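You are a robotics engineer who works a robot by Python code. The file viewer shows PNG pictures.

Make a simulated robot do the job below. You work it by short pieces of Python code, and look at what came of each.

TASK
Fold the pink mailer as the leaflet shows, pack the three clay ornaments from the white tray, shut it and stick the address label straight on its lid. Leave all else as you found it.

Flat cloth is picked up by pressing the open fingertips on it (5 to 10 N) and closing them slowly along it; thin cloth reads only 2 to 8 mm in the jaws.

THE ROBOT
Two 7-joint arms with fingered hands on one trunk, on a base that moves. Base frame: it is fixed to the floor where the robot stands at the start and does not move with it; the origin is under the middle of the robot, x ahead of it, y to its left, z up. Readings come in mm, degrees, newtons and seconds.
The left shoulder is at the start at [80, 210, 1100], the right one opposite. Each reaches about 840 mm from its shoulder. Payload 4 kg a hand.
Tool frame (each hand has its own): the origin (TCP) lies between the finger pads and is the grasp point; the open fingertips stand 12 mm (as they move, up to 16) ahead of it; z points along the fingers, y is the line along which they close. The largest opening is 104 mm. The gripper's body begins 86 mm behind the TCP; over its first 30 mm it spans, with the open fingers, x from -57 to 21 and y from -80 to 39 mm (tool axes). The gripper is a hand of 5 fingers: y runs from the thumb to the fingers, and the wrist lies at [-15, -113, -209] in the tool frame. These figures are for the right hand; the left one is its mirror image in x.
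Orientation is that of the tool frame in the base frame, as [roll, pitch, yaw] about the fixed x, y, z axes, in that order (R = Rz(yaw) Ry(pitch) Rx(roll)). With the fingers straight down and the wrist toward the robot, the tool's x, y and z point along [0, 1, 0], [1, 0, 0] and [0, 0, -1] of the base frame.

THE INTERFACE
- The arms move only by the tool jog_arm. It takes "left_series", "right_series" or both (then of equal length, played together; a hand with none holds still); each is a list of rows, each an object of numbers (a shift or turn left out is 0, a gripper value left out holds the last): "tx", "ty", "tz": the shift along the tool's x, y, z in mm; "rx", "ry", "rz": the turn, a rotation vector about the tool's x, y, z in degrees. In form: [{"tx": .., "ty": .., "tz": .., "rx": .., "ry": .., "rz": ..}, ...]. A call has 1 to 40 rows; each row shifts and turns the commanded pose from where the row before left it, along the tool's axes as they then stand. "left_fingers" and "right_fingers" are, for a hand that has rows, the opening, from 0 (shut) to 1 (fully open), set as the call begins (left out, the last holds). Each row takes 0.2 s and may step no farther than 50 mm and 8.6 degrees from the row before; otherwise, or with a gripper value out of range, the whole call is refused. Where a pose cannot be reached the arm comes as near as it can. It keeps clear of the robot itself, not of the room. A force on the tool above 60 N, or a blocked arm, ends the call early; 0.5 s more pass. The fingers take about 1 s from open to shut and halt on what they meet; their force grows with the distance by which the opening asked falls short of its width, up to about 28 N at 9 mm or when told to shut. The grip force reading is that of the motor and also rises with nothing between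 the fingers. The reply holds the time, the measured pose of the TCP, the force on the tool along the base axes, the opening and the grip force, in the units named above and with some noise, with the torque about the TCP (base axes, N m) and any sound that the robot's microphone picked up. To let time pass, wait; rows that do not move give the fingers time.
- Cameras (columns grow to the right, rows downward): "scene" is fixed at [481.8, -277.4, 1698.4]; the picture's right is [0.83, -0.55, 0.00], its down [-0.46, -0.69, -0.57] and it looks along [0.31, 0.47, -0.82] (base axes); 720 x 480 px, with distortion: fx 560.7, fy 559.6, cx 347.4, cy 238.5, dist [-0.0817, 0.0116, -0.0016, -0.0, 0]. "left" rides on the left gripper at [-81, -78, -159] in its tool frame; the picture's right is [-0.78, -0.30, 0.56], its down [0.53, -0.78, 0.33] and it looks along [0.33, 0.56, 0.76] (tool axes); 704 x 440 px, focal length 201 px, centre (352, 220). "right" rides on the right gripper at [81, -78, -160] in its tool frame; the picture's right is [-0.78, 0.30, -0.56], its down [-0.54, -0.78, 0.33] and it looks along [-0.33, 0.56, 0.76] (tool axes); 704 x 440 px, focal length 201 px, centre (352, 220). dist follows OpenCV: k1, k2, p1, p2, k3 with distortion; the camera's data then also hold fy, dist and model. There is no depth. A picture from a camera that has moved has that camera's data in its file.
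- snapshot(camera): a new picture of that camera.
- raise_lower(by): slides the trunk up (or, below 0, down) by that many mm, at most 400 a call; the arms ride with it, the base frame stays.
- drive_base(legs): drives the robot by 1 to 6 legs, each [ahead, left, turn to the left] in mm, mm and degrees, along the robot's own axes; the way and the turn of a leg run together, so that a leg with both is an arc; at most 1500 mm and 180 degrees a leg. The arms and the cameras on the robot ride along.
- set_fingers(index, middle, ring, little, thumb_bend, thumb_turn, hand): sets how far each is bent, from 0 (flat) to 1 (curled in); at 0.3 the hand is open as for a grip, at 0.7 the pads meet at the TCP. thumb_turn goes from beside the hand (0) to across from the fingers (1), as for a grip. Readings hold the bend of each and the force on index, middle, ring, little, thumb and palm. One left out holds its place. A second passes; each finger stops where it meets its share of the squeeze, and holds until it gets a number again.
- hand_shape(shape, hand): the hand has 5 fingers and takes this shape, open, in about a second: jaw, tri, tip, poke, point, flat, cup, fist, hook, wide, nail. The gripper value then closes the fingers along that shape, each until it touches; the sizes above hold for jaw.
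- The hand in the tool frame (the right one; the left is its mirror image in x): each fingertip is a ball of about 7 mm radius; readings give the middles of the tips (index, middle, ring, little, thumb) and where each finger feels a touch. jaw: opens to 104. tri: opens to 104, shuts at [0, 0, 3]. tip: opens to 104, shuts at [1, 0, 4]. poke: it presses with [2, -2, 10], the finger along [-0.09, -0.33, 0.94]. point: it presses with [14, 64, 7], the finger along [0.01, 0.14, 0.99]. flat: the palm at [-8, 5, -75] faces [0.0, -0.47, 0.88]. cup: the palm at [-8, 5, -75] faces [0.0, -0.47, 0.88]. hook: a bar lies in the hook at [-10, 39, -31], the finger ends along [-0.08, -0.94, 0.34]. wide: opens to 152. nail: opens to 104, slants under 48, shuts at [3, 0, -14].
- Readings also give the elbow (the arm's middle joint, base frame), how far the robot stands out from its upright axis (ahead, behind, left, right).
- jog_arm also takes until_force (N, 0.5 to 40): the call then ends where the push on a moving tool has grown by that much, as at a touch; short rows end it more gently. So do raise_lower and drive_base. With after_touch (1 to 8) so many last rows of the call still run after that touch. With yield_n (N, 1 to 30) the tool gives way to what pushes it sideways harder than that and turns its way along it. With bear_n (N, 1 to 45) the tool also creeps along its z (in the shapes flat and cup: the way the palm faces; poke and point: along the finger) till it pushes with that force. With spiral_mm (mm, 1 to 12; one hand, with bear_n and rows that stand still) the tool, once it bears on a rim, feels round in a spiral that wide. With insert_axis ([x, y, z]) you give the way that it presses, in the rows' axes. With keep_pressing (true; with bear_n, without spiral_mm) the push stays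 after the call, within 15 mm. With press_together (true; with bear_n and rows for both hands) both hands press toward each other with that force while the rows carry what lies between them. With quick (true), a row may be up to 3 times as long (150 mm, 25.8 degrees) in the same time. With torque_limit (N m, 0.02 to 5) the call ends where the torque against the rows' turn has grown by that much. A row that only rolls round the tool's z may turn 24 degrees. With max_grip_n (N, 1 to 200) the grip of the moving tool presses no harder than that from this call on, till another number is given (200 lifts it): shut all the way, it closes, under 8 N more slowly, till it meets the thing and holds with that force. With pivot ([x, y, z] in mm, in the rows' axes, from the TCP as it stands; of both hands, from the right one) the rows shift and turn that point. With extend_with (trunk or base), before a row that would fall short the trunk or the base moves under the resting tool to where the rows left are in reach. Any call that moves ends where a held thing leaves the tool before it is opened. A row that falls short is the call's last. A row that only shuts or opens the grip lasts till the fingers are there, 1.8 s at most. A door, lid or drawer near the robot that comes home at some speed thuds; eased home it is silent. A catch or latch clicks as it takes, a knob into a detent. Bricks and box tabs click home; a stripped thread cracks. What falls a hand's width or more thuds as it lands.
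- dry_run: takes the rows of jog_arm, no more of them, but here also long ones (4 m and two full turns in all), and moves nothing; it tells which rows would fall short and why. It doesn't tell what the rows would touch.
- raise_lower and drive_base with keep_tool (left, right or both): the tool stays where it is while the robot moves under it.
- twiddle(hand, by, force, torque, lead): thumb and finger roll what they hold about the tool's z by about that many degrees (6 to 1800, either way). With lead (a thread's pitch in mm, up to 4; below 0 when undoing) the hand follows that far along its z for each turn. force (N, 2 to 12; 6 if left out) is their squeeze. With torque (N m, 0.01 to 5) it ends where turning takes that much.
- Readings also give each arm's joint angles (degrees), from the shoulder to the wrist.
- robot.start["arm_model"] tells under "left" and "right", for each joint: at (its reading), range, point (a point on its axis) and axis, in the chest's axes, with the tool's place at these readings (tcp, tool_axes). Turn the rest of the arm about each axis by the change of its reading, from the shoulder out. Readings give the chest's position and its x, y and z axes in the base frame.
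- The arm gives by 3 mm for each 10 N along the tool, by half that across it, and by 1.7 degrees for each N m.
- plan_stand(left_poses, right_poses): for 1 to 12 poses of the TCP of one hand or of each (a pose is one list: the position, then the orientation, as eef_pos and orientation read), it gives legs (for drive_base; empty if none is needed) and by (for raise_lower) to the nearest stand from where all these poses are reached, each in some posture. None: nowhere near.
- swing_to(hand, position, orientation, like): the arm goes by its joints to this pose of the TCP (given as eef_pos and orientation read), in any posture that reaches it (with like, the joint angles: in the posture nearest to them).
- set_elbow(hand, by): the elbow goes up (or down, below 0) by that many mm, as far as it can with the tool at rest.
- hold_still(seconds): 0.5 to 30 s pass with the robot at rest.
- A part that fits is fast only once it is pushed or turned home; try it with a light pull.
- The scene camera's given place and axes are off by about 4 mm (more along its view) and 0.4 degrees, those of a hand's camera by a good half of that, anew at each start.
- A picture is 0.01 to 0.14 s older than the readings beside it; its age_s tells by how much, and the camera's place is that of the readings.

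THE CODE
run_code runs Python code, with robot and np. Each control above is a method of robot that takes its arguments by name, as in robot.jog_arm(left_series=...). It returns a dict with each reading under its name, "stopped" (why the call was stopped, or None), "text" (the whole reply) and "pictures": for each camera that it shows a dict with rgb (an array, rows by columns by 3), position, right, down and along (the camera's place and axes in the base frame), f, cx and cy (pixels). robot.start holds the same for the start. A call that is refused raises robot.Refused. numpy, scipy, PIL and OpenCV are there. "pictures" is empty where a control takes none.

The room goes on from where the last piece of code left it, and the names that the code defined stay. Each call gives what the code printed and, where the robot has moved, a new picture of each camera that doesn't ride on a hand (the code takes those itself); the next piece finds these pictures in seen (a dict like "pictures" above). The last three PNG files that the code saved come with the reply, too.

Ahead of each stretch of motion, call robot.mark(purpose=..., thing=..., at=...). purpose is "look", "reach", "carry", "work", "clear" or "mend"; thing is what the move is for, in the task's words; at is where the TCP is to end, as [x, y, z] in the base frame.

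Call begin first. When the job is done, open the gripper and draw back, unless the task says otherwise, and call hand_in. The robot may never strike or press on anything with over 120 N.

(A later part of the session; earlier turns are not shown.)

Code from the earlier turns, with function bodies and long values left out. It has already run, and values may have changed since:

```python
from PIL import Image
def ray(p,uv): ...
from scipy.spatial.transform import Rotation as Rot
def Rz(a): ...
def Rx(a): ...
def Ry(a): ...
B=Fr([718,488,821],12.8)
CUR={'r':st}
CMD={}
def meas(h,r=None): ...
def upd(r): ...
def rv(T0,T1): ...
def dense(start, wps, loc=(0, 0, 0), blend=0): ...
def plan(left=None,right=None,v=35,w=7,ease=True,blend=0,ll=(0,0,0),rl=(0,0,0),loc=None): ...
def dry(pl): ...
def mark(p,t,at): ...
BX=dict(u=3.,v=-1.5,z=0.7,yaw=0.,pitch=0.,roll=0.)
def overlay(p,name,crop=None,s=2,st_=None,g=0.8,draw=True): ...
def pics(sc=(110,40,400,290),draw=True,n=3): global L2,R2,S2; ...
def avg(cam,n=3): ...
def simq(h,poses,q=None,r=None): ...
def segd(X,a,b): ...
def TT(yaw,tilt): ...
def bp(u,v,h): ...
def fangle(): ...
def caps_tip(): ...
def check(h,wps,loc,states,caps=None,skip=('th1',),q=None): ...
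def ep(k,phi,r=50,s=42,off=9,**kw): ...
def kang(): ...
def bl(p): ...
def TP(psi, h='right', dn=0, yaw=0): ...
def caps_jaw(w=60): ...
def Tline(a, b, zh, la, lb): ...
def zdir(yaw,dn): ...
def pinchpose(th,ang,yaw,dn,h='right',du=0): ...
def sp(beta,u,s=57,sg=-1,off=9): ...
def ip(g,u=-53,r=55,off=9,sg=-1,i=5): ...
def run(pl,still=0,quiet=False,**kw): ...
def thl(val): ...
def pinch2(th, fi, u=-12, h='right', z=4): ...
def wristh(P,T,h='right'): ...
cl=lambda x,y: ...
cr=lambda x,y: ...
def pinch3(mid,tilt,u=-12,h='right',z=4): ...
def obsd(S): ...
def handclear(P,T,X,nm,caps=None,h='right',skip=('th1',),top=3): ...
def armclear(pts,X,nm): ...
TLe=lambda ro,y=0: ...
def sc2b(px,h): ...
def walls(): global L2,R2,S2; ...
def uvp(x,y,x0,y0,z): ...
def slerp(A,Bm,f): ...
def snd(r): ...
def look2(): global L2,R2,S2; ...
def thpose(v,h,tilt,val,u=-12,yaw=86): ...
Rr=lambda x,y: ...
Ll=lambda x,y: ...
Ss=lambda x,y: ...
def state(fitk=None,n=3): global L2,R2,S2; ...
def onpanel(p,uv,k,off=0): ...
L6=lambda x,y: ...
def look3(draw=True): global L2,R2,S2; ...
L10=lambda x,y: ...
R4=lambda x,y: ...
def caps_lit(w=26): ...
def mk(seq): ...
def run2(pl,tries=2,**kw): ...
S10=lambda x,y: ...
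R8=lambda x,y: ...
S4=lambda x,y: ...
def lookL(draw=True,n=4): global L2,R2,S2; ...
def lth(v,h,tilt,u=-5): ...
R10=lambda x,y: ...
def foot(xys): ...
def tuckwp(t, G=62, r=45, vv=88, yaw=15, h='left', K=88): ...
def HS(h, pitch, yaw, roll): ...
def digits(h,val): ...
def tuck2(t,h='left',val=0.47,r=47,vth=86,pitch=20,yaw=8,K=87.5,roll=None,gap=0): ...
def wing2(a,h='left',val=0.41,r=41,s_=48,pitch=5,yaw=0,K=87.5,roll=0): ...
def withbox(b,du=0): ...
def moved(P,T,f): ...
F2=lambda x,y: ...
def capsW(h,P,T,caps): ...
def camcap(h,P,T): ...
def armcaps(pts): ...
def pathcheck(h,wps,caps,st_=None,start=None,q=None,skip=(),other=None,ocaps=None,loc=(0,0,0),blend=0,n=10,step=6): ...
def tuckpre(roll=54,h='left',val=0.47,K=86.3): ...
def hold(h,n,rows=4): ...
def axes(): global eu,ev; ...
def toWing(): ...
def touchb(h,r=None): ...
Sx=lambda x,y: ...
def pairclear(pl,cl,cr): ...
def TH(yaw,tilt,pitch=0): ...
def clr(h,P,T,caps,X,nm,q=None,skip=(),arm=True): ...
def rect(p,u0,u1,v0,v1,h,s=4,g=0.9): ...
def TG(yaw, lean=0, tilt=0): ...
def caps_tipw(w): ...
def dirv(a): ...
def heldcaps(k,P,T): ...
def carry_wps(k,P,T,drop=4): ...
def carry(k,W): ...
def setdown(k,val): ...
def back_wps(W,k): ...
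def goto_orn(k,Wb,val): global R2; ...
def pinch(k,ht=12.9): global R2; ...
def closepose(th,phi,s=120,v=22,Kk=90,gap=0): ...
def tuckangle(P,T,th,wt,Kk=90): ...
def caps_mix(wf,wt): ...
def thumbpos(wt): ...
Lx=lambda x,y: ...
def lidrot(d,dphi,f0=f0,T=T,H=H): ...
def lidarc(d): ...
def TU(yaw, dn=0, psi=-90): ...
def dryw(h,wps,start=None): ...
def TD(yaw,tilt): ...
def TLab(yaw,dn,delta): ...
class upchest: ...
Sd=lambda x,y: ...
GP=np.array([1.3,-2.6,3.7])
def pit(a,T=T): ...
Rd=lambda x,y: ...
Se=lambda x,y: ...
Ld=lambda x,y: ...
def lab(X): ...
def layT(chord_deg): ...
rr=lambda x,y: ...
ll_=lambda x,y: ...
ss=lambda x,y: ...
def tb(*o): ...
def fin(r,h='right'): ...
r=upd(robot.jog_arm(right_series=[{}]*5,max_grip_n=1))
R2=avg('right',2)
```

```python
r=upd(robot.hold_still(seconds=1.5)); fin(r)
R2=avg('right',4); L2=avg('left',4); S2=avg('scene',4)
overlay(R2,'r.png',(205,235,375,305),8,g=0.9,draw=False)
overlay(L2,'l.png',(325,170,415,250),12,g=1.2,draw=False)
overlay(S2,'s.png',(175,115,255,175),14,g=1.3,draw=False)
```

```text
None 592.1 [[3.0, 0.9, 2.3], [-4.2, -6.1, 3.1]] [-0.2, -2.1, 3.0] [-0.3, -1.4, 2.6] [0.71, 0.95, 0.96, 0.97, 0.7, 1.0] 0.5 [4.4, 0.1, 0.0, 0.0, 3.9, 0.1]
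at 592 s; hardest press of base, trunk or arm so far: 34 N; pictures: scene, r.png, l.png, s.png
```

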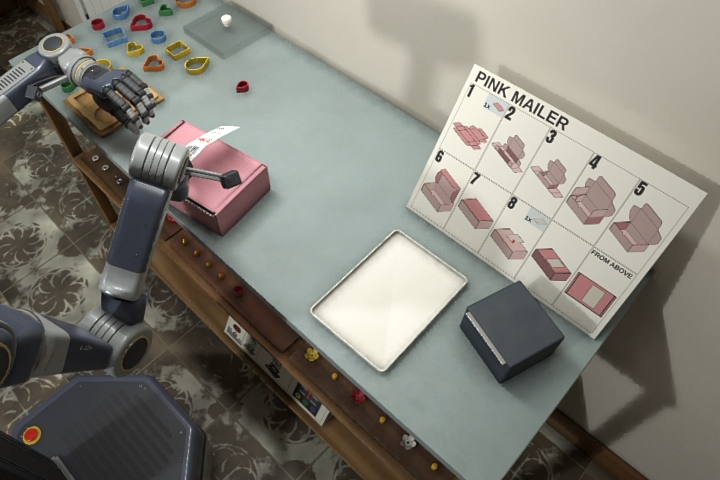

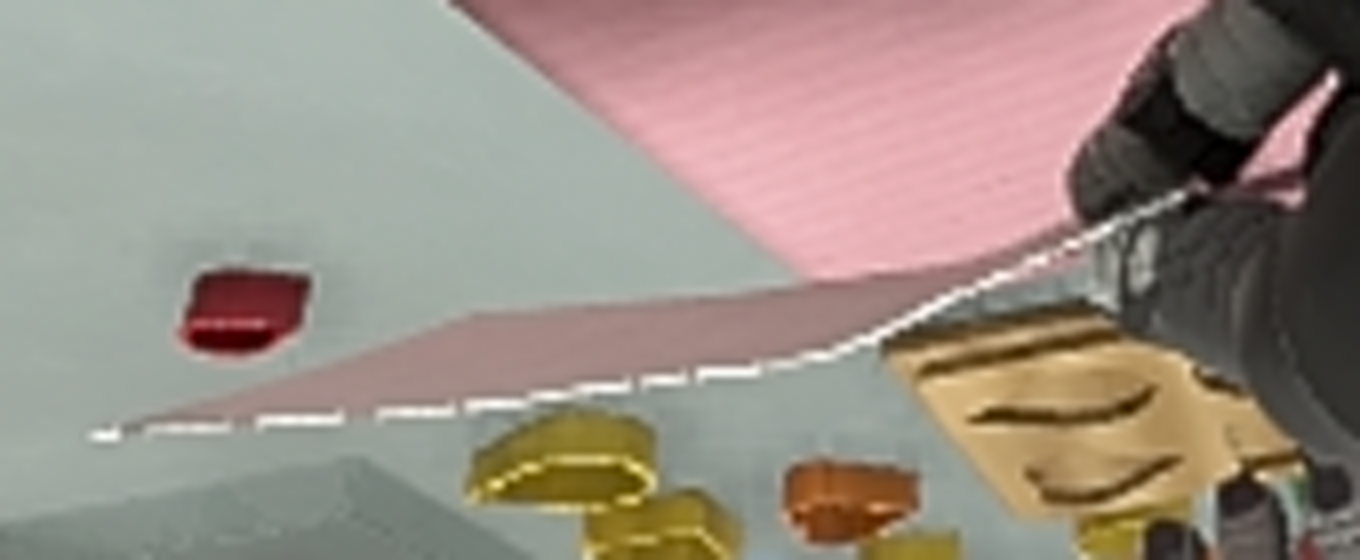

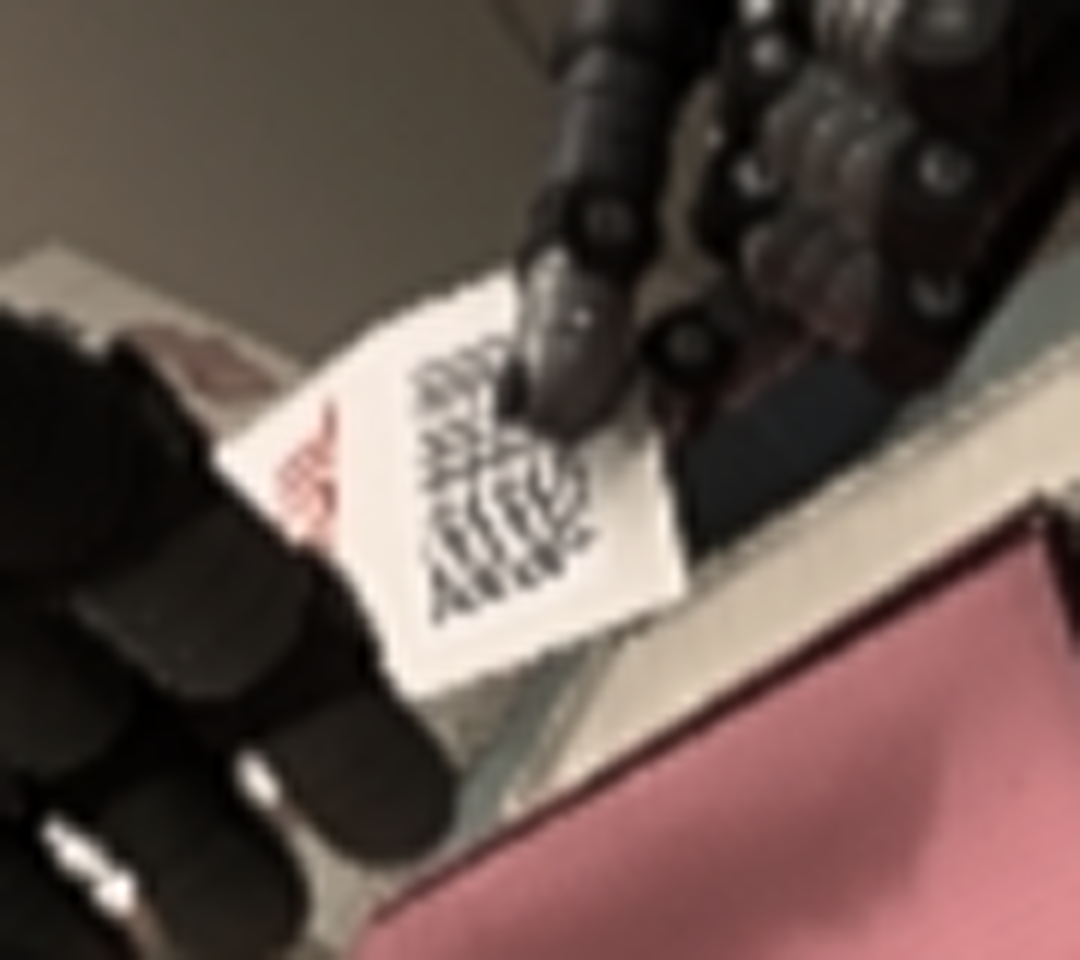

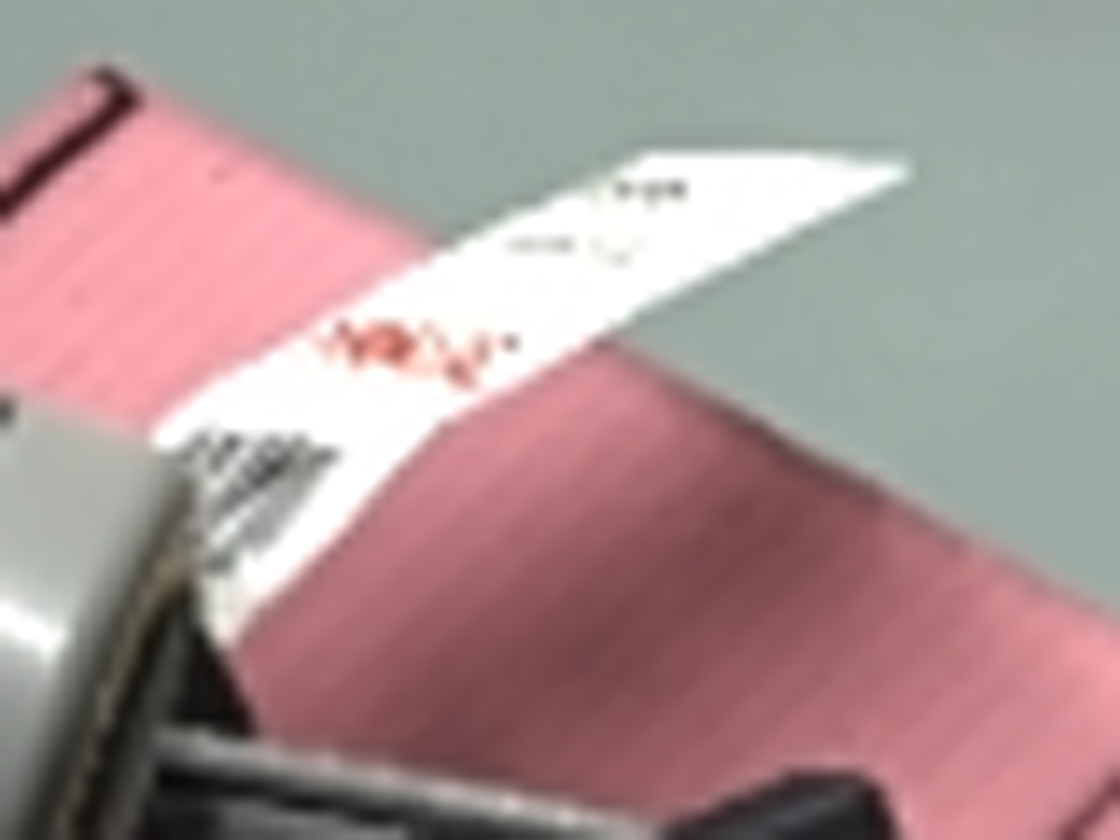

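```python
rr=lambda x,y:(R2,uvp(x,y,205,235,8)); ll_=lambda x,y:(L2,uvp(x,y,325,170,12)); ss=lambda x,y:(S2,uvp(x,y,175,115,14))
P,T=meas('right')
pts_={}
for k,o in {'FR':(rr(88,436),ss(915,168)),'FL':(rr(475,313),ss(645,155)),'NR':(rr(1203,183),ss(228,648)),'bendR':(rr(835,355),ss(440,428),ll_(360,335)),'bendL':(ll_(415,700),ss(195,400))}.items():
    X,e=tb(*o); pts_[k]=X; print(k,X.round(1),bl(X).round(1),e)
o,d=ray(*ll_(688,598)); o=B.l(o); d=B.R.T@d
s=min(np.arange(270,330,.5),key=lambda s:abs(np.linalg.norm(o+d*s-pts_['NR'])-78)); pts_['NL']=o+d*s; print('NL',bl(pts_['NL']))
print('grip',bl(P+T@GP))
LT2={k:T.T@(x-P) for k,x in pts_.items()}
def layT2(chord,L=None):
    L=L or LT2
    fe=(L['FL']-L['FR'])+(L['NL']-L['NR']); ch=(L['FL']+L['FR'])/2-GP
    e2=fe/np.linalg.norm(fe); e1=ch-e2*(ch@e2); e1/=np.linalg.norm(e1); A=np.array([e1,e2,np.cross(e1,e2)]).T
    return Rz(BX['yaw'])@Ry(chord)@A.T
for c in (15,22,30):
    Tn=layT2(c); print(c,'rot in tool',rv(T,Tn).round(1),'z',Tn[:,2].round(2),'wrist',(Tn@np.array([-15,-113,-209])).round(0))
    for k,x in LT2.items(): print('   ',k,(Rz(-BX['yaw'])@Tn@(x-GP)).round(1))
```

```text
FR [  7.  -38.4 157.3] [ 65.  -69.7 157.3] [np.float64(0.6), np.float64(0.6)]
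FL [  6.7  27.2 116.5] [ 74.2  -4.8 116.5] [np.float64(0.4), np.float64(0.4)]
NR [-107.8  -42.   156.6] [-49.  -56.7 156.6] [np.float64(1.3), np.float64(1.3)]
bendR [-66.7 -32.4 161.4] [ -7.1 -53.2 161.4] [np.float64(2.3), np.float64(1.8), np.float64(2.2)]
bendL [-67.4  30.8 121.1] [  1.4   9.4 121.1] [np.float64(0.1), np.float64(0.1)]
NL [-34.99   5.87 112.32]
grip [-28.28 -21.61 135.2 ]
15 rot in tool [  6.  -17.9  31.9] z [ 0.53  0.85 -0.03] wrist [ -41. -217.   88.]
    FR [ 96.7 -37.7 -26.9]
    FL [ 94.8  39.5 -24.4]
    NR [-14.4 -43.7   1. ]
    bendR [ 27.4 -37.2  -0.9]
    bendL [24.9 37.7  0.8]
    NL [-12.5  34.2  -1.5]
22 rot in tool [  1.4 -15.7  36.9] z [ 0.52  0.85 -0.11] wrist [ -30. -216.   96.]
    FR [ 92.7 -37.7 -38.5]
    FL [ 91.1  39.5 -35.8]
    NR [-14.2 -43.7   2.8]
    bendR [ 27.1 -37.2  -4.2]
    bendL [24.8 37.7 -2.2]
    NL [-12.5  34.2   0.1]
30 rot in tool [ -3.9 -13.   42.4] z [ 0.5   0.84 -0.2 ] wrist [ -16. -214.  104.]
    FR [ 86.5 -37.7 -51. ]
    FL [ 85.2  39.5 -48.1]
    NR [-13.7 -43.7   4.7]
    bendR [ 26.2 -37.2  -7.9]
    bendL [24.3 37.7 -5.6]
    NL [-12.4  34.2   1.8]
at 592 s; hardest press of base, trunk or arm so far: 34 N; pictures: none, as the robot has not moved
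```

```python
am=robot.start['arm_model']['right']
print(am)
Tn=layT2(22)
print(Tn, 'cam',Tn@np.array([81,-78,-160]))
ps=[float(x) for x in B.w(bp(-35,-21,112)-Tn@GP)]+[float(x) for x in Rot.from_matrix(B.R@Tn).as_euler('xyz',degrees=True)]
print(robot.plan_stand(right_poses=[ps])['text'])
dryw('right',[(bp(-35,-21,125)-Tn@GP,Tn)])
```

```text
{'at': [-45.98, 79.49, 31.97, 96.12, -55.23, -115.38, -21.41], 'range': [[-107.0, 107.0], [-66.0, 124.0], [-147.0, 147.0], [2.0, 147.0], [-164.0, 164.0], [-115.0, 115.0], [-172.0, 172.0]], 'point': [[77.1, -211.8, 70.0], [77.3, -211.7, 0.0], [138.8, -148.0, -16.2], [272.7, 5.7, -70.7], [297.5, -39.7, 12.7], [381.2, -107.4, 185.9], [423.6, -107.3, 130.2]], 'axis': [[0.0024, 0.0015, -1.0], [0.7191, -0.6949, 0.0007], [0.6837, 0.7073, -0.1797], [0.5442, -0.6582, -0.5202], [0.4106, -0.3318, 0.8493], [-0.2907, -0.9305, -0.223], [0.6048, 0.0019, -0.7964]], 'slides': [False, False, False, False, False, False, False], 'tcp': [495.5, -91.9, -22.8], 'tool_axes': [[0.0, 1.0, 0.0023], [1.0, 0.0, 0.0038], [0.0038, 0.0023, -1.0]]}
[[ 0.41 -0.75  0.52]
 [-0.36  0.39  0.85]
 [-0.84 -0.53 -0.11]] cam [   8.21 -195.22   -8.18]
legs: []
by: 0.0
every row is in reach
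right fingertips at the last pose, as now bent (base frame): [[619.0, 463.0, 942.0], [601.0, 415.0, 960.0], [594.0, 412.0, 976.0], [587.0, 408.0, 986.0], [622.0, 463.0, 952.0]]
at 592 s; hardest press of base, trunk or arm so far: 34 N; pictures: scene
```

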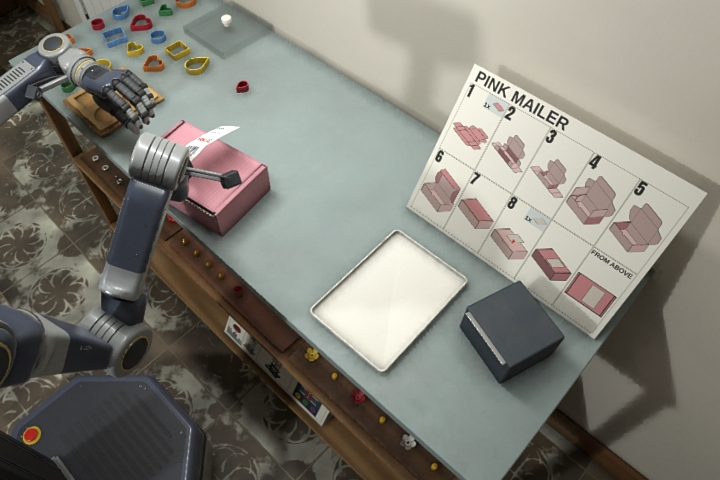

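```python
for c in (18,24,30):
    Tn=layT2(c); print('chord',c)
    hgt=71+99*np.sin(np.radians(c))+14
    wps=[(bp(57-96*np.cos(np.radians(c)),-21,hgt),Tn)]
    qq=pathcheck('right',wps,caps_tipw(4),loc=GP,n=4,step=3)
    D=dense(CMD['right'],wps,GP); res=simq('right',D[::3]+[D[-1]]); print('elbow',res[-1][2][3].round(0),'wrist',res[-1][2][5].round(0),'sh',res[-1][2][1].round(0))
    dryw('right',[(wps[0][0]-Tn@GP,Tn)])
print(B.l(CUR['r']['right_elbow']))
```

```text
chord 18
[-98.  -7. 130.] [ -21.   33.   13.   99.   33. -107.  172.] e0 ix3-F 35
[-100.   -7.  125.] [ -20.   32.   18.   95.   42. -106.  172.] e0 ix3-F 29
[-101.   -6.  120.] [ -20.   31.   22.   91.   50. -106.  172.] e0 ix3-F 24
[-103.   -6.  115.] [ -20.   31.   25.   86.   57. -106.  171.] e0 ix3-F 19
elbow [-403. -181.   70.] wrist [-139. -223.  208.] sh [-529. -236.  337.]
every row is in reach
right fingertips at the last pose, as now bent (base frame): [[620.0, 462.0, 934.0], [601.0, 413.0, 949.0], [593.0, 410.0, 964.0], [585.0, 406.0, 974.0], [622.0, 462.0, 943.0]]
chord 24
[-98.  -7. 132.] [ -24.   35.   17.   98.   32. -109.  172.] e0 ix3-F 39
[-98.  -6. 130.] [ -26.   36.   26.   94.   37. -111.  172.] e0 ix3-F 36
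[-99.  -6. 127.] [ -29.   38.   36.   89.   42. -114.  172.] e0 ix3-F 35
[-99.  -6. 126.] [ -30.   39.   42.   84.   45. -115.  172.] e6 ix3-F 34
elbow [-383. -136.   94.] wrist [-126. -221.  224.] sh [-529. -236.  337.]
every row is in reach
right fingertips at the last pose, as now bent (base frame): [[623.0, 464.0, 944.0], [606.0, 416.0, 962.0], [599.0, 413.0, 978.0], [593.0, 409.0, 989.0], [626.0, 464.0, 953.0]]
chord 30
[-97.  -7. 134.] [ -22.   34.    8.  102.   25. -107.  172.] e0 ix3-F 41
[-97.  -7. 134.] [ -26.   37.   21.   97.   30. -111.  172.] e3 ix3-F 42
[-96.  -6. 135.] [ -30.   40.   33.   91.   33. -115.  172.] e21 ix3-F 44
[-95.  -5. 135.] [ -31.   43.   41.   86.   37. -115.  172.] e38 ix3-F 46
elbow [-365. -118.  115.] wrist [-111. -220.  241.] sh [-529. -236.  337.]
every row is in reach
right fingertips at the last pose, as now bent (base frame): [[628.0, 465.0, 952.0], [612.0, 418.0, 974.0], [607.0, 416.0, 991.0], [602.0, 413.0, 1002.0], [632.0, 466.0, 961.0]]
[-391.27 -181.22   74.8 ]
at 592 s; hardest press of base, trunk or arm so far: 34 N; pictures: scene
```

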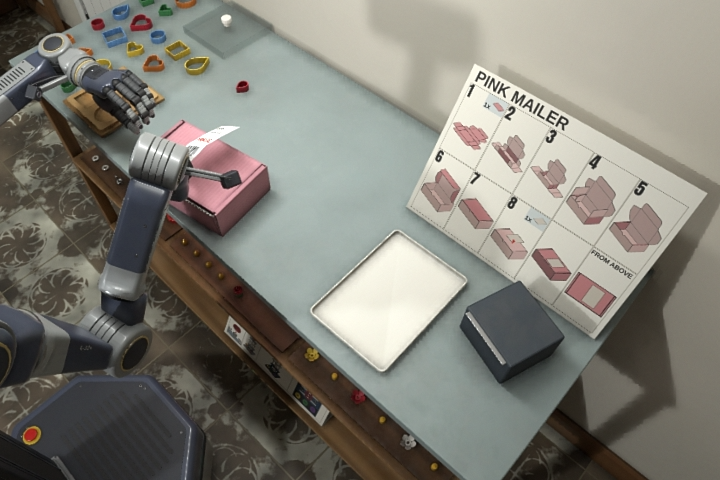

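```python
Tn=layT2(17)
wps=[(bp(-37,-21,128),Tn)]
pl=plan(right=wps,v=15,w=4,loc=GP); print(len(pl['right']))
mark('carry','address label',pl['right'][-1][0])
r=run(pl,still=3); fin(r)
pics(draw=False,n=4)
overlay(S2,'s.png',(150,105,290,235),8,g=1.2,draw=False)
```

```text
11
t 595.0 stopped: None | base [123.4, 329.2, 13.0] chest z 1158.8
  TEXT ['right_touch: [[-0.3, -2.3, 3.0], -, -, -, [-0.1, -1.9, 3.1]]', "right joints allow a turn about the tool's z of: [0.0, -150.0]", 'hardest press of base, trunk or arm so far: 34 N']
  right P [-104.49   -5.38  128.4 ] cmd-P [-0.91 -1.13 -0.69] dang 0.4 F [ 0.97  1.11 -0.4 ] w 0.0 ff [4.1, 0.0, 0.1, 0.0, 3.7, 0.0] 
     q [-19.0, 30.4, 24.8, 88.6, 58.1, -107.1, 172.5] idx [-102.45   -4.12  125.34] thumb [-100.63   -3.71  135.24]
None 595.0 [[3.0, 0.9, 2.3], [-4.2, -6.1, 3.1]] [-0.3, -2.3, 3.0] [-0.1, -1.9, 3.1] [0.71, 0.95, 0.96, 0.97, 0.7, 1.0] 1.1 [4.1, 0.0, 0.1, 0.0, 3.7, 0.0]
at 595 s; hardest press of base, trunk or arm so far: 34 N; pictures: scene, l.png, r.png, s.png
```

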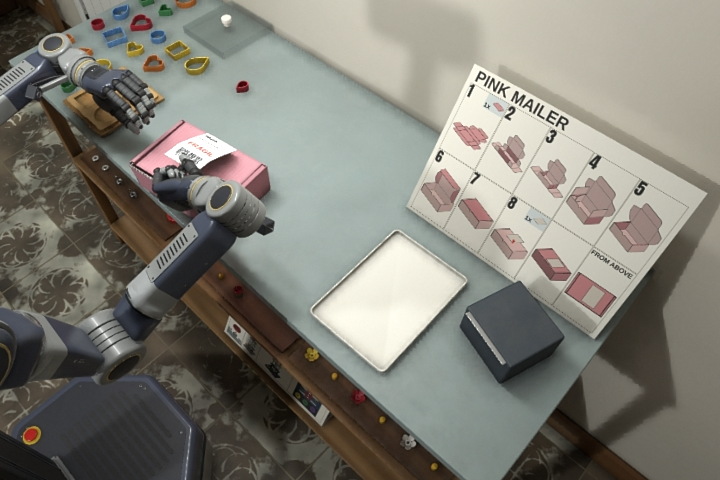

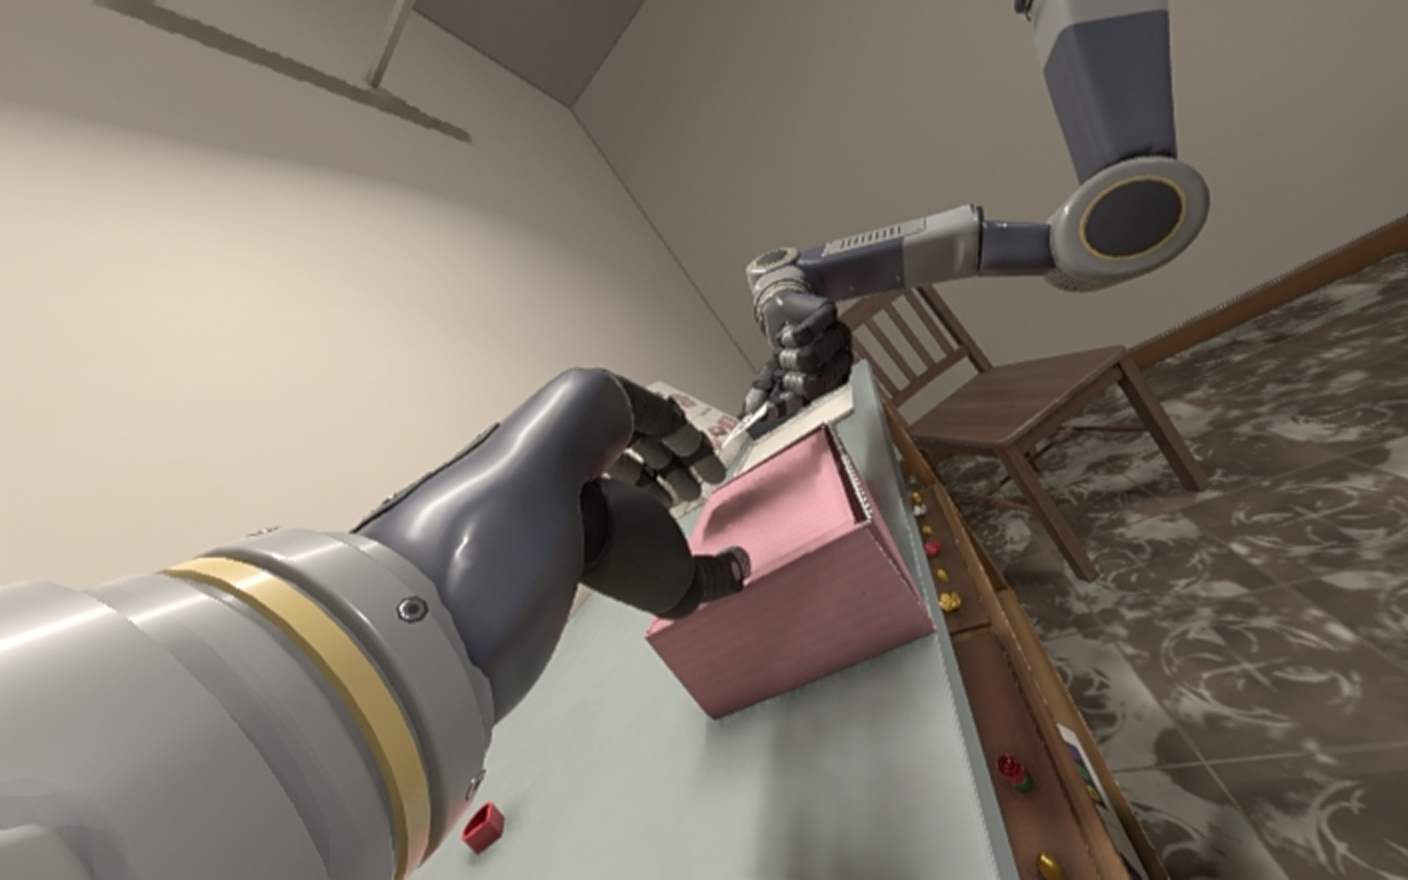

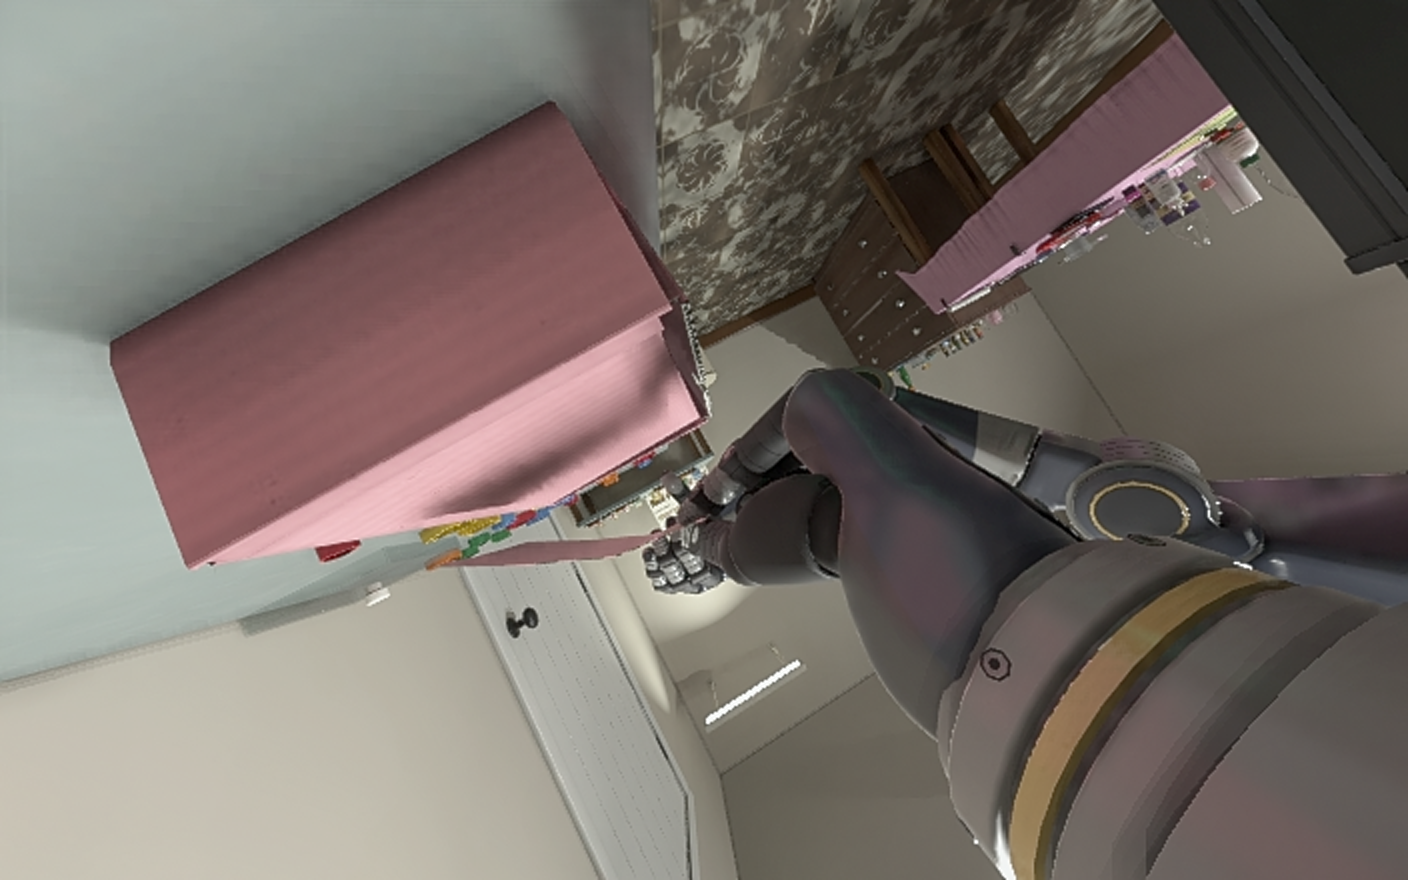

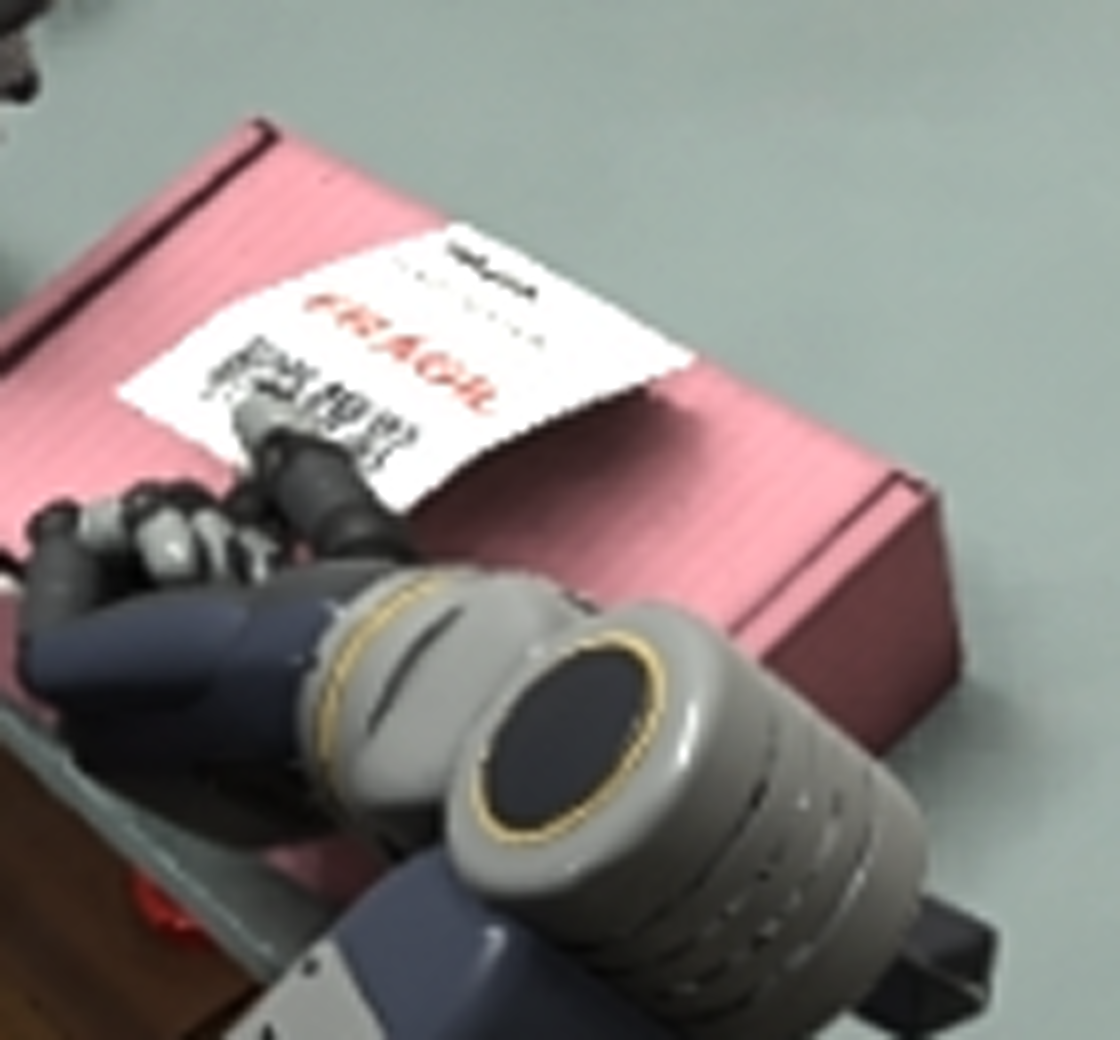

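```python
overlay(R2,'r.png',(205,235,375,305),8,g=0.9,draw=False)
overlay(L2,'l.png',(345,185,415,245),14,g=1.0,draw=False)
overlay(S2,'s.png',(155,120,245,180),14,g=1.3,draw=False)
```

```text
at 595 s; hardest press of base, trunk or arm so far: 34 N; pictures: r.png, l.png, s.png
```

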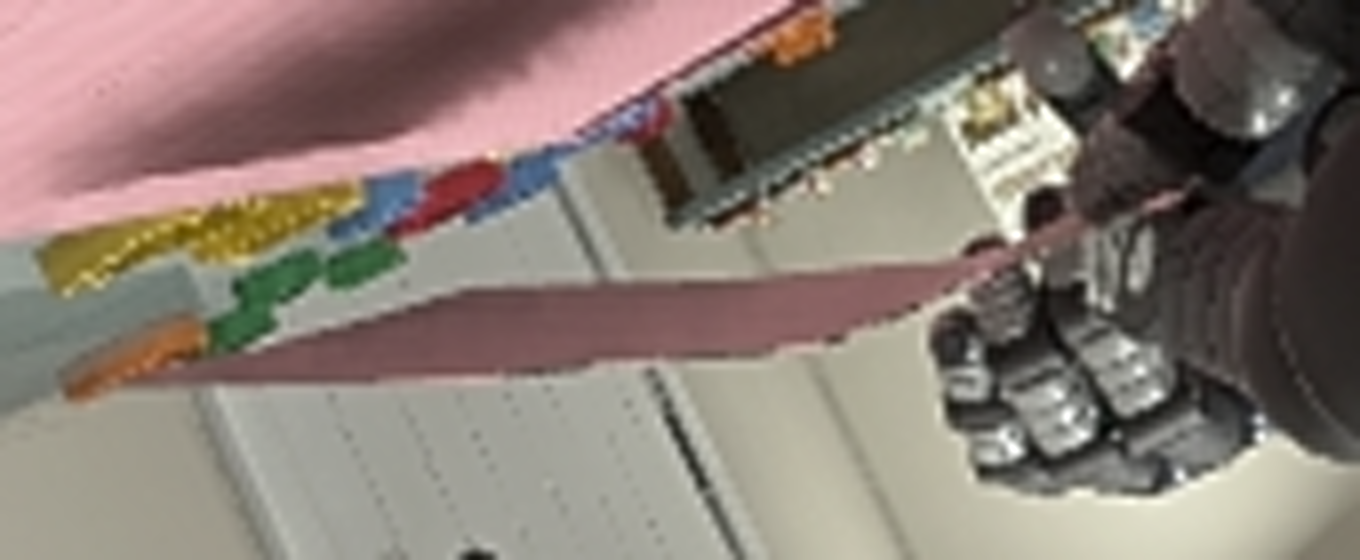

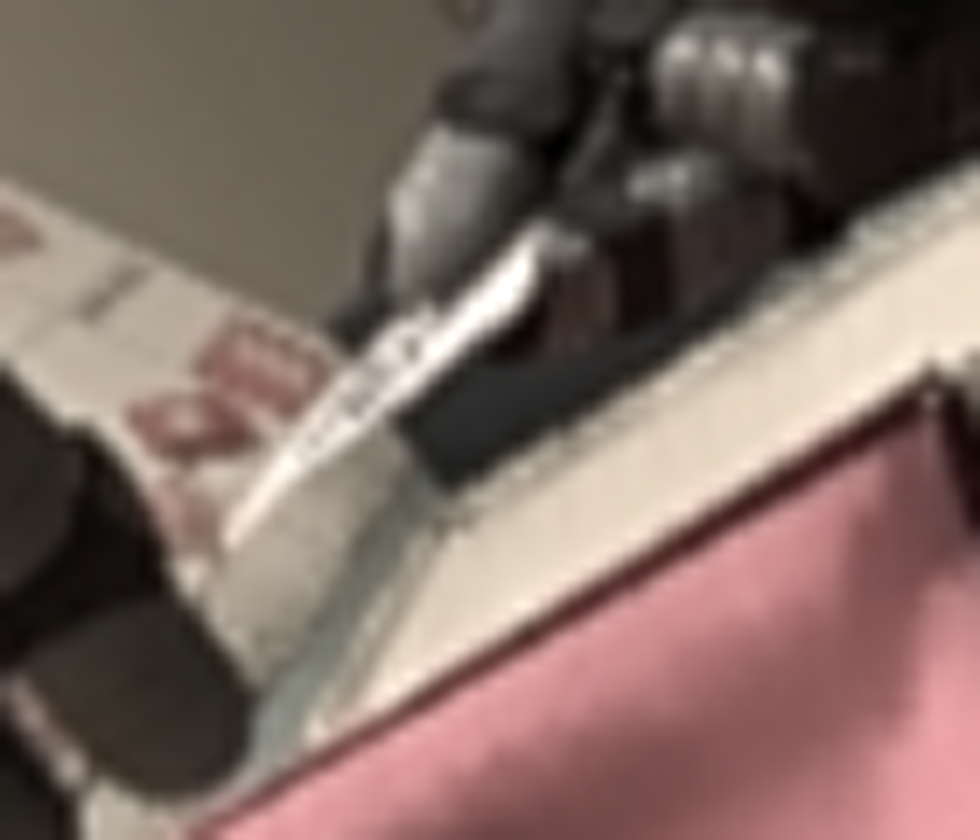

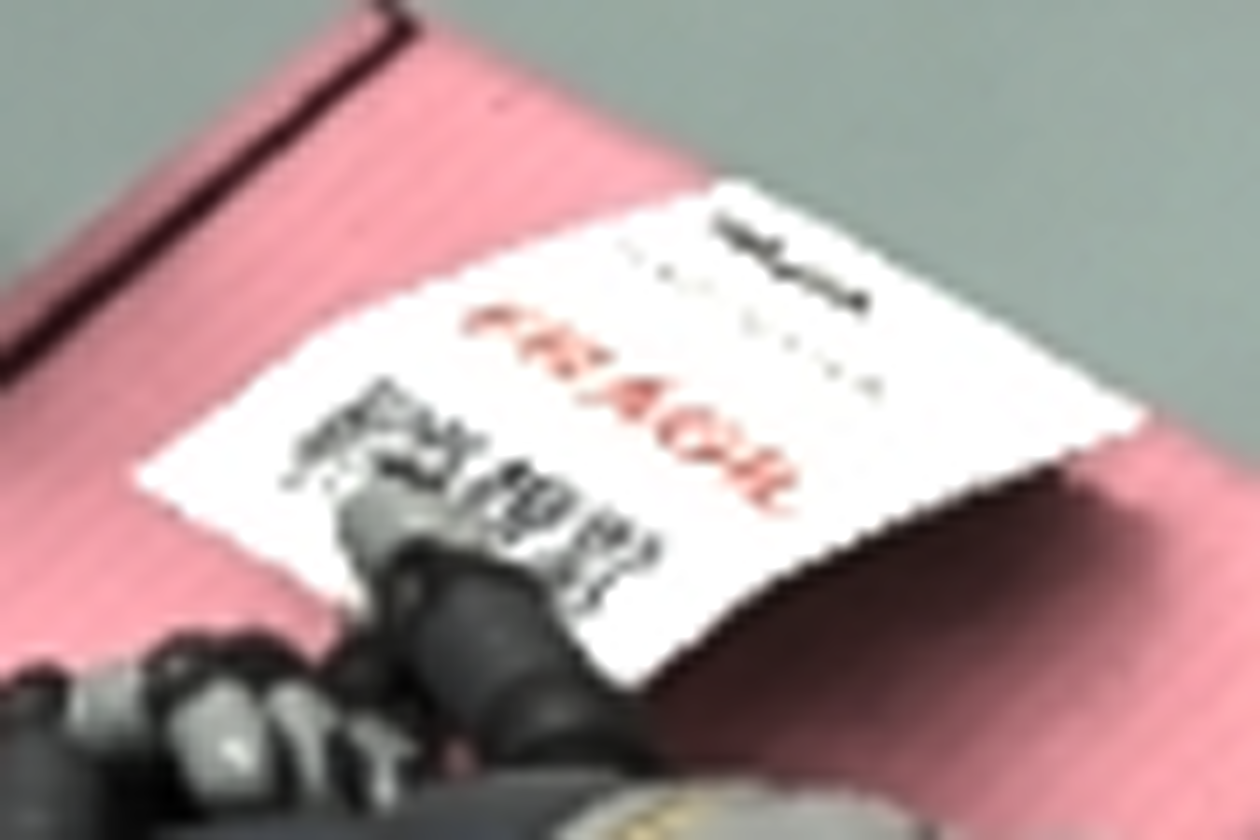

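```python
rr=lambda x,y:(R2,uvp(x,y,205,235,8)); ll_=lambda x,y:(L2,uvp(x,y,345,185,14)); ss=lambda x,y:(S2,uvp(x,y,155,120,14))
P,T=meas('right')
pts_={}
for k,o in {'FR':(rr(100,388),ss(1153,417)),'FL':(rr(470,290),ss(733,180)),'NR':(rr(1203,183),ss(632,692)),'NL':(ll_(535,290),ss(128,474))}.items():
    X,e=tb(*o); pts_[k]=X; print(k,X.round(1),bl(X).round(1),e)
print('grip',bl(P+T@GP))
for k in pts_: print(k,'pred',bl(P+T@LT2[k]).round(1))
for a,b in (('FR','FL'),('NR','NL'),('NR','FR'),('NL','FL')):
    d=bl(pts_[b])-bl(pts_[a]); print(a,b,d.round(1),np.linalg.norm(d).round(1),np.degrees(np.arctan2(d[1],d[0])).round(1))
# box corners in the same cameras
overlay(R2,'r.png',(30,30,380,310),4,g=0.9,draw=True)
im=rect(S2,-170,50,-130,170,71,s=4); Image.fromarray(im).save('s.png')
```

```text
FR [ -1.4 -25.1  94.1] [ 58.6 -55.4  94.1] [np.float64(0.4), np.float64(0.4)]
FL [-12.8  51.2  96.5] [58.4 21.8 96.5] [np.float64(0.7), np.float64(0.7)]
NR [-102.9  -47.2  130.6] [-45.  -62.6 130.6] [np.float64(5.6), np.float64(5.6)]
NL [-119.9   32.7  131.7] [-50.3  18.9 131.7] [np.float64(0.4), np.float64(0.4)]
grip [-35.95 -20.01 128.72]
FR pred [ 60.  -57.5  99. ]
FL pred [ 58.   19.6 101.7]
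NR pred [-50.3 -63.8 130.1]
NL pred [-48.5  14.1 127.7]
FR FL [-0.3 77.2  2.4] 77.2 90.2
NR NL [-5.4 81.5  1.1] 81.7 93.8
NR FR [103.6   7.2 -36.5] 110.1 4.0
NL FL [108.7   2.9 -35.2] 114.3 1.5
at 595 s; hardest press of base, trunk or arm so far: 34 N; pictures: r.png, s.png
```

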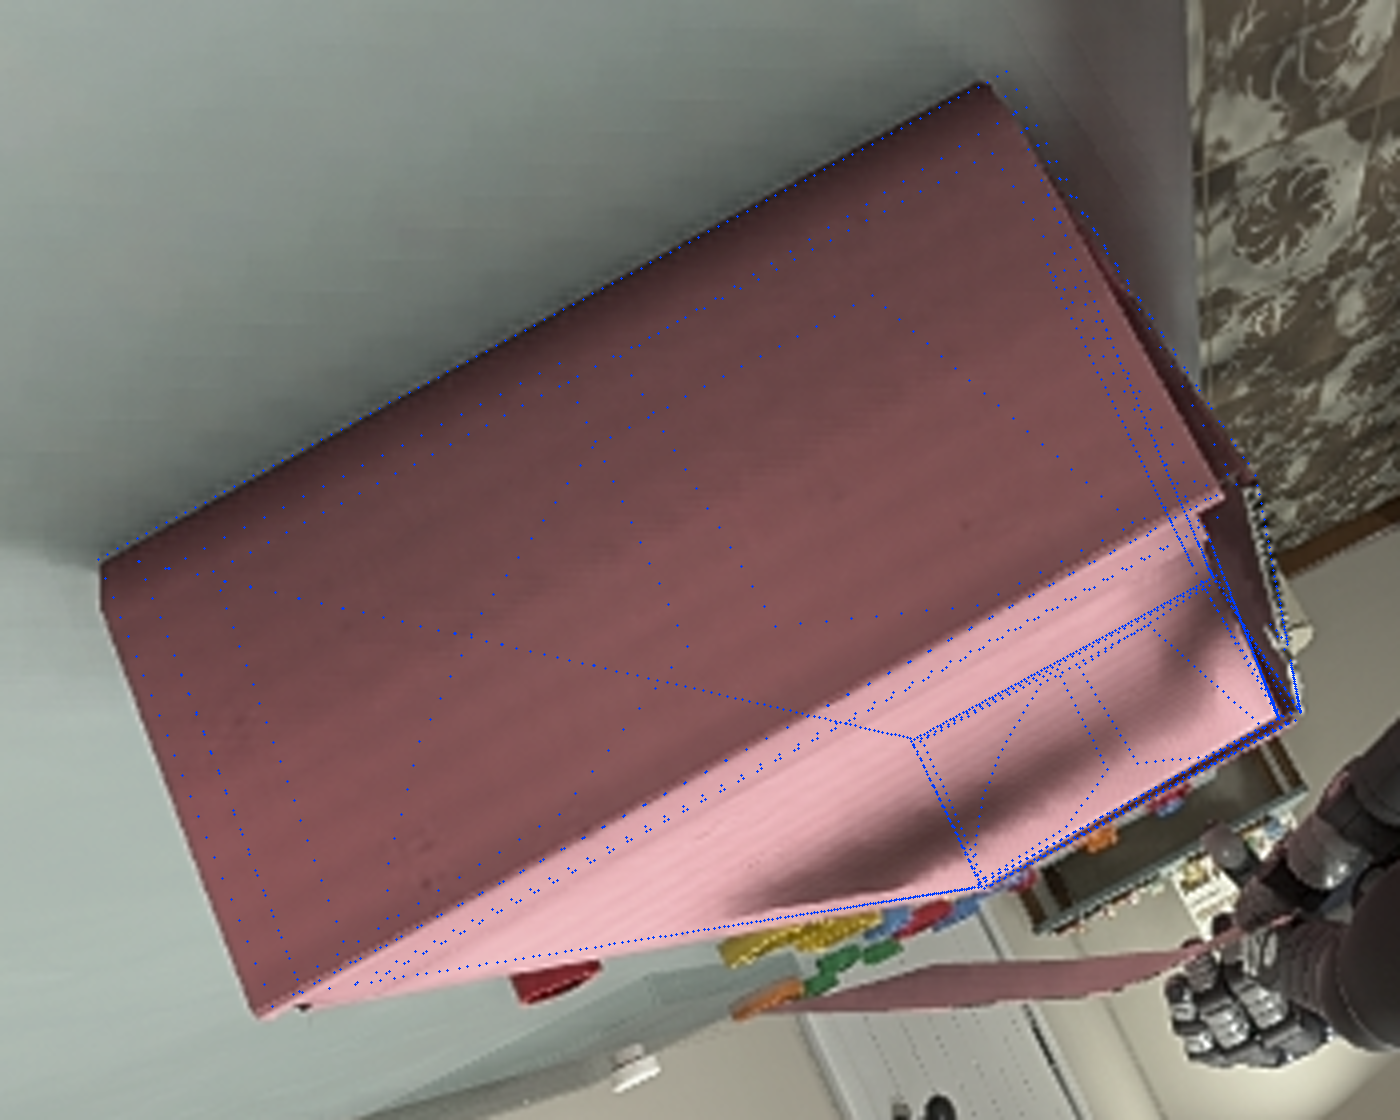

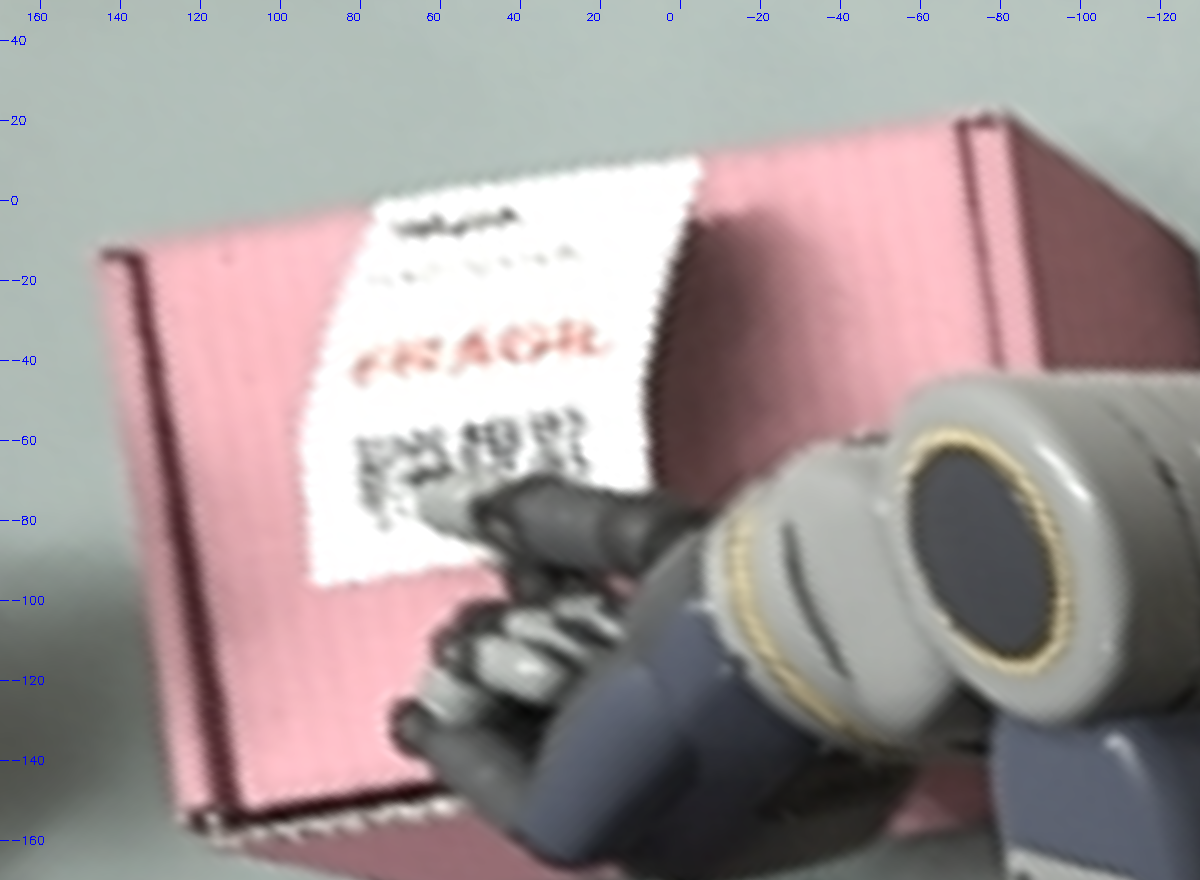

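```python
Pc,Tc=CMD['right']; Gc=Pc+Tc@GP
Y=Rz(BX['yaw'])
Tr1=Y@Rz(-0.4)@Rx(-1.3)@Y.T@Tc
G1=Gc+Y@np.array([-0.5,-2.0,-19])
TL0=TT(-90,0)
lw=[(bp(30,75,128),TT(-90,24)),(bp(42,-21,108),TL0)]
pl=plan(left=lw,right=[(G1,Tr1)],v=22,w=6,blend=30,rl=GP); print(len(pl['left']))
print(pairclear(pl,caps_jaw(31),caps_tipw(4)))
pathcheck('left',lw,caps_jaw(31),blend=30,n=5,ocaps=caps_tipw(4))
pathcheck('right',[(G1+[0,0,-12],Tr1)],caps_tipw(4),loc=GP,n=3,step=2)
dry(pl)
```

```text
10
[(103, 'ix1', 'ix1'), (92, 'ix1', 'ix1'), (84, 'ix1', 'ix1'), (77, 'ix1', 'th1'), (69, 'ix1', 'th1'), (61, 'ix1', 'th1'), (55, 'ix1', 'th1'), (55, 'ix1', 'th1'), (60, 'ix1', 'th1'), (65, 'ix1', 'th1')]
[-78. 125. 122.] [ 48.  54. -57.  67. 115. -82. -77.] e0 th1-oL 22
[-74. 122. 123.] [ 47.  56. -57.  67. 115. -81. -75.] e0 th1-oL 22
[-40.  70. 122.] [ 35.  68. -64.  64. 105. -75. -62.] e0 th1-lid 28
[-31.  36. 114.] [ 27.  73. -67.  61. 100. -74. -55.] e0 th1-lid 25
[-23.   6. 108.] [ 19.  77. -71.  56.  97. -74. -51.] e0 th1-lid 23
[-105.   -7.  118.] [ -21.   30.   27.   88.   56. -107.  171.] e1 ix3-F 22
[-106.   -8.  106.] [ -21.   29.   27.   87.   56. -106.  169.] e0 ix3-F 11
[-106.   -9.   97.] [ -21.   28.   27.   86.   55. -105.  168.] e0 ix3-F 3
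every row is in reach
left fingertips at the last pose, as now bent (base frame): [[696.0, 466.0, 926.0], [712.0, 473.0, 925.0], [728.0, 478.0, 929.0], [742.0, 481.0, 941.0], [685.0, 512.0, 926.0]]
right fingertips at the last pose, as now bent (base frame): [[618.0, 459.0, 927.0], [598.0, 411.0, 942.0], [589.0, 408.0, 957.0], [582.0, 404.0, 967.0], [620.0, 459.0, 936.0]]
at 595 s; hardest press of base, trunk or arm so far: 34 N; pictures: scene
```

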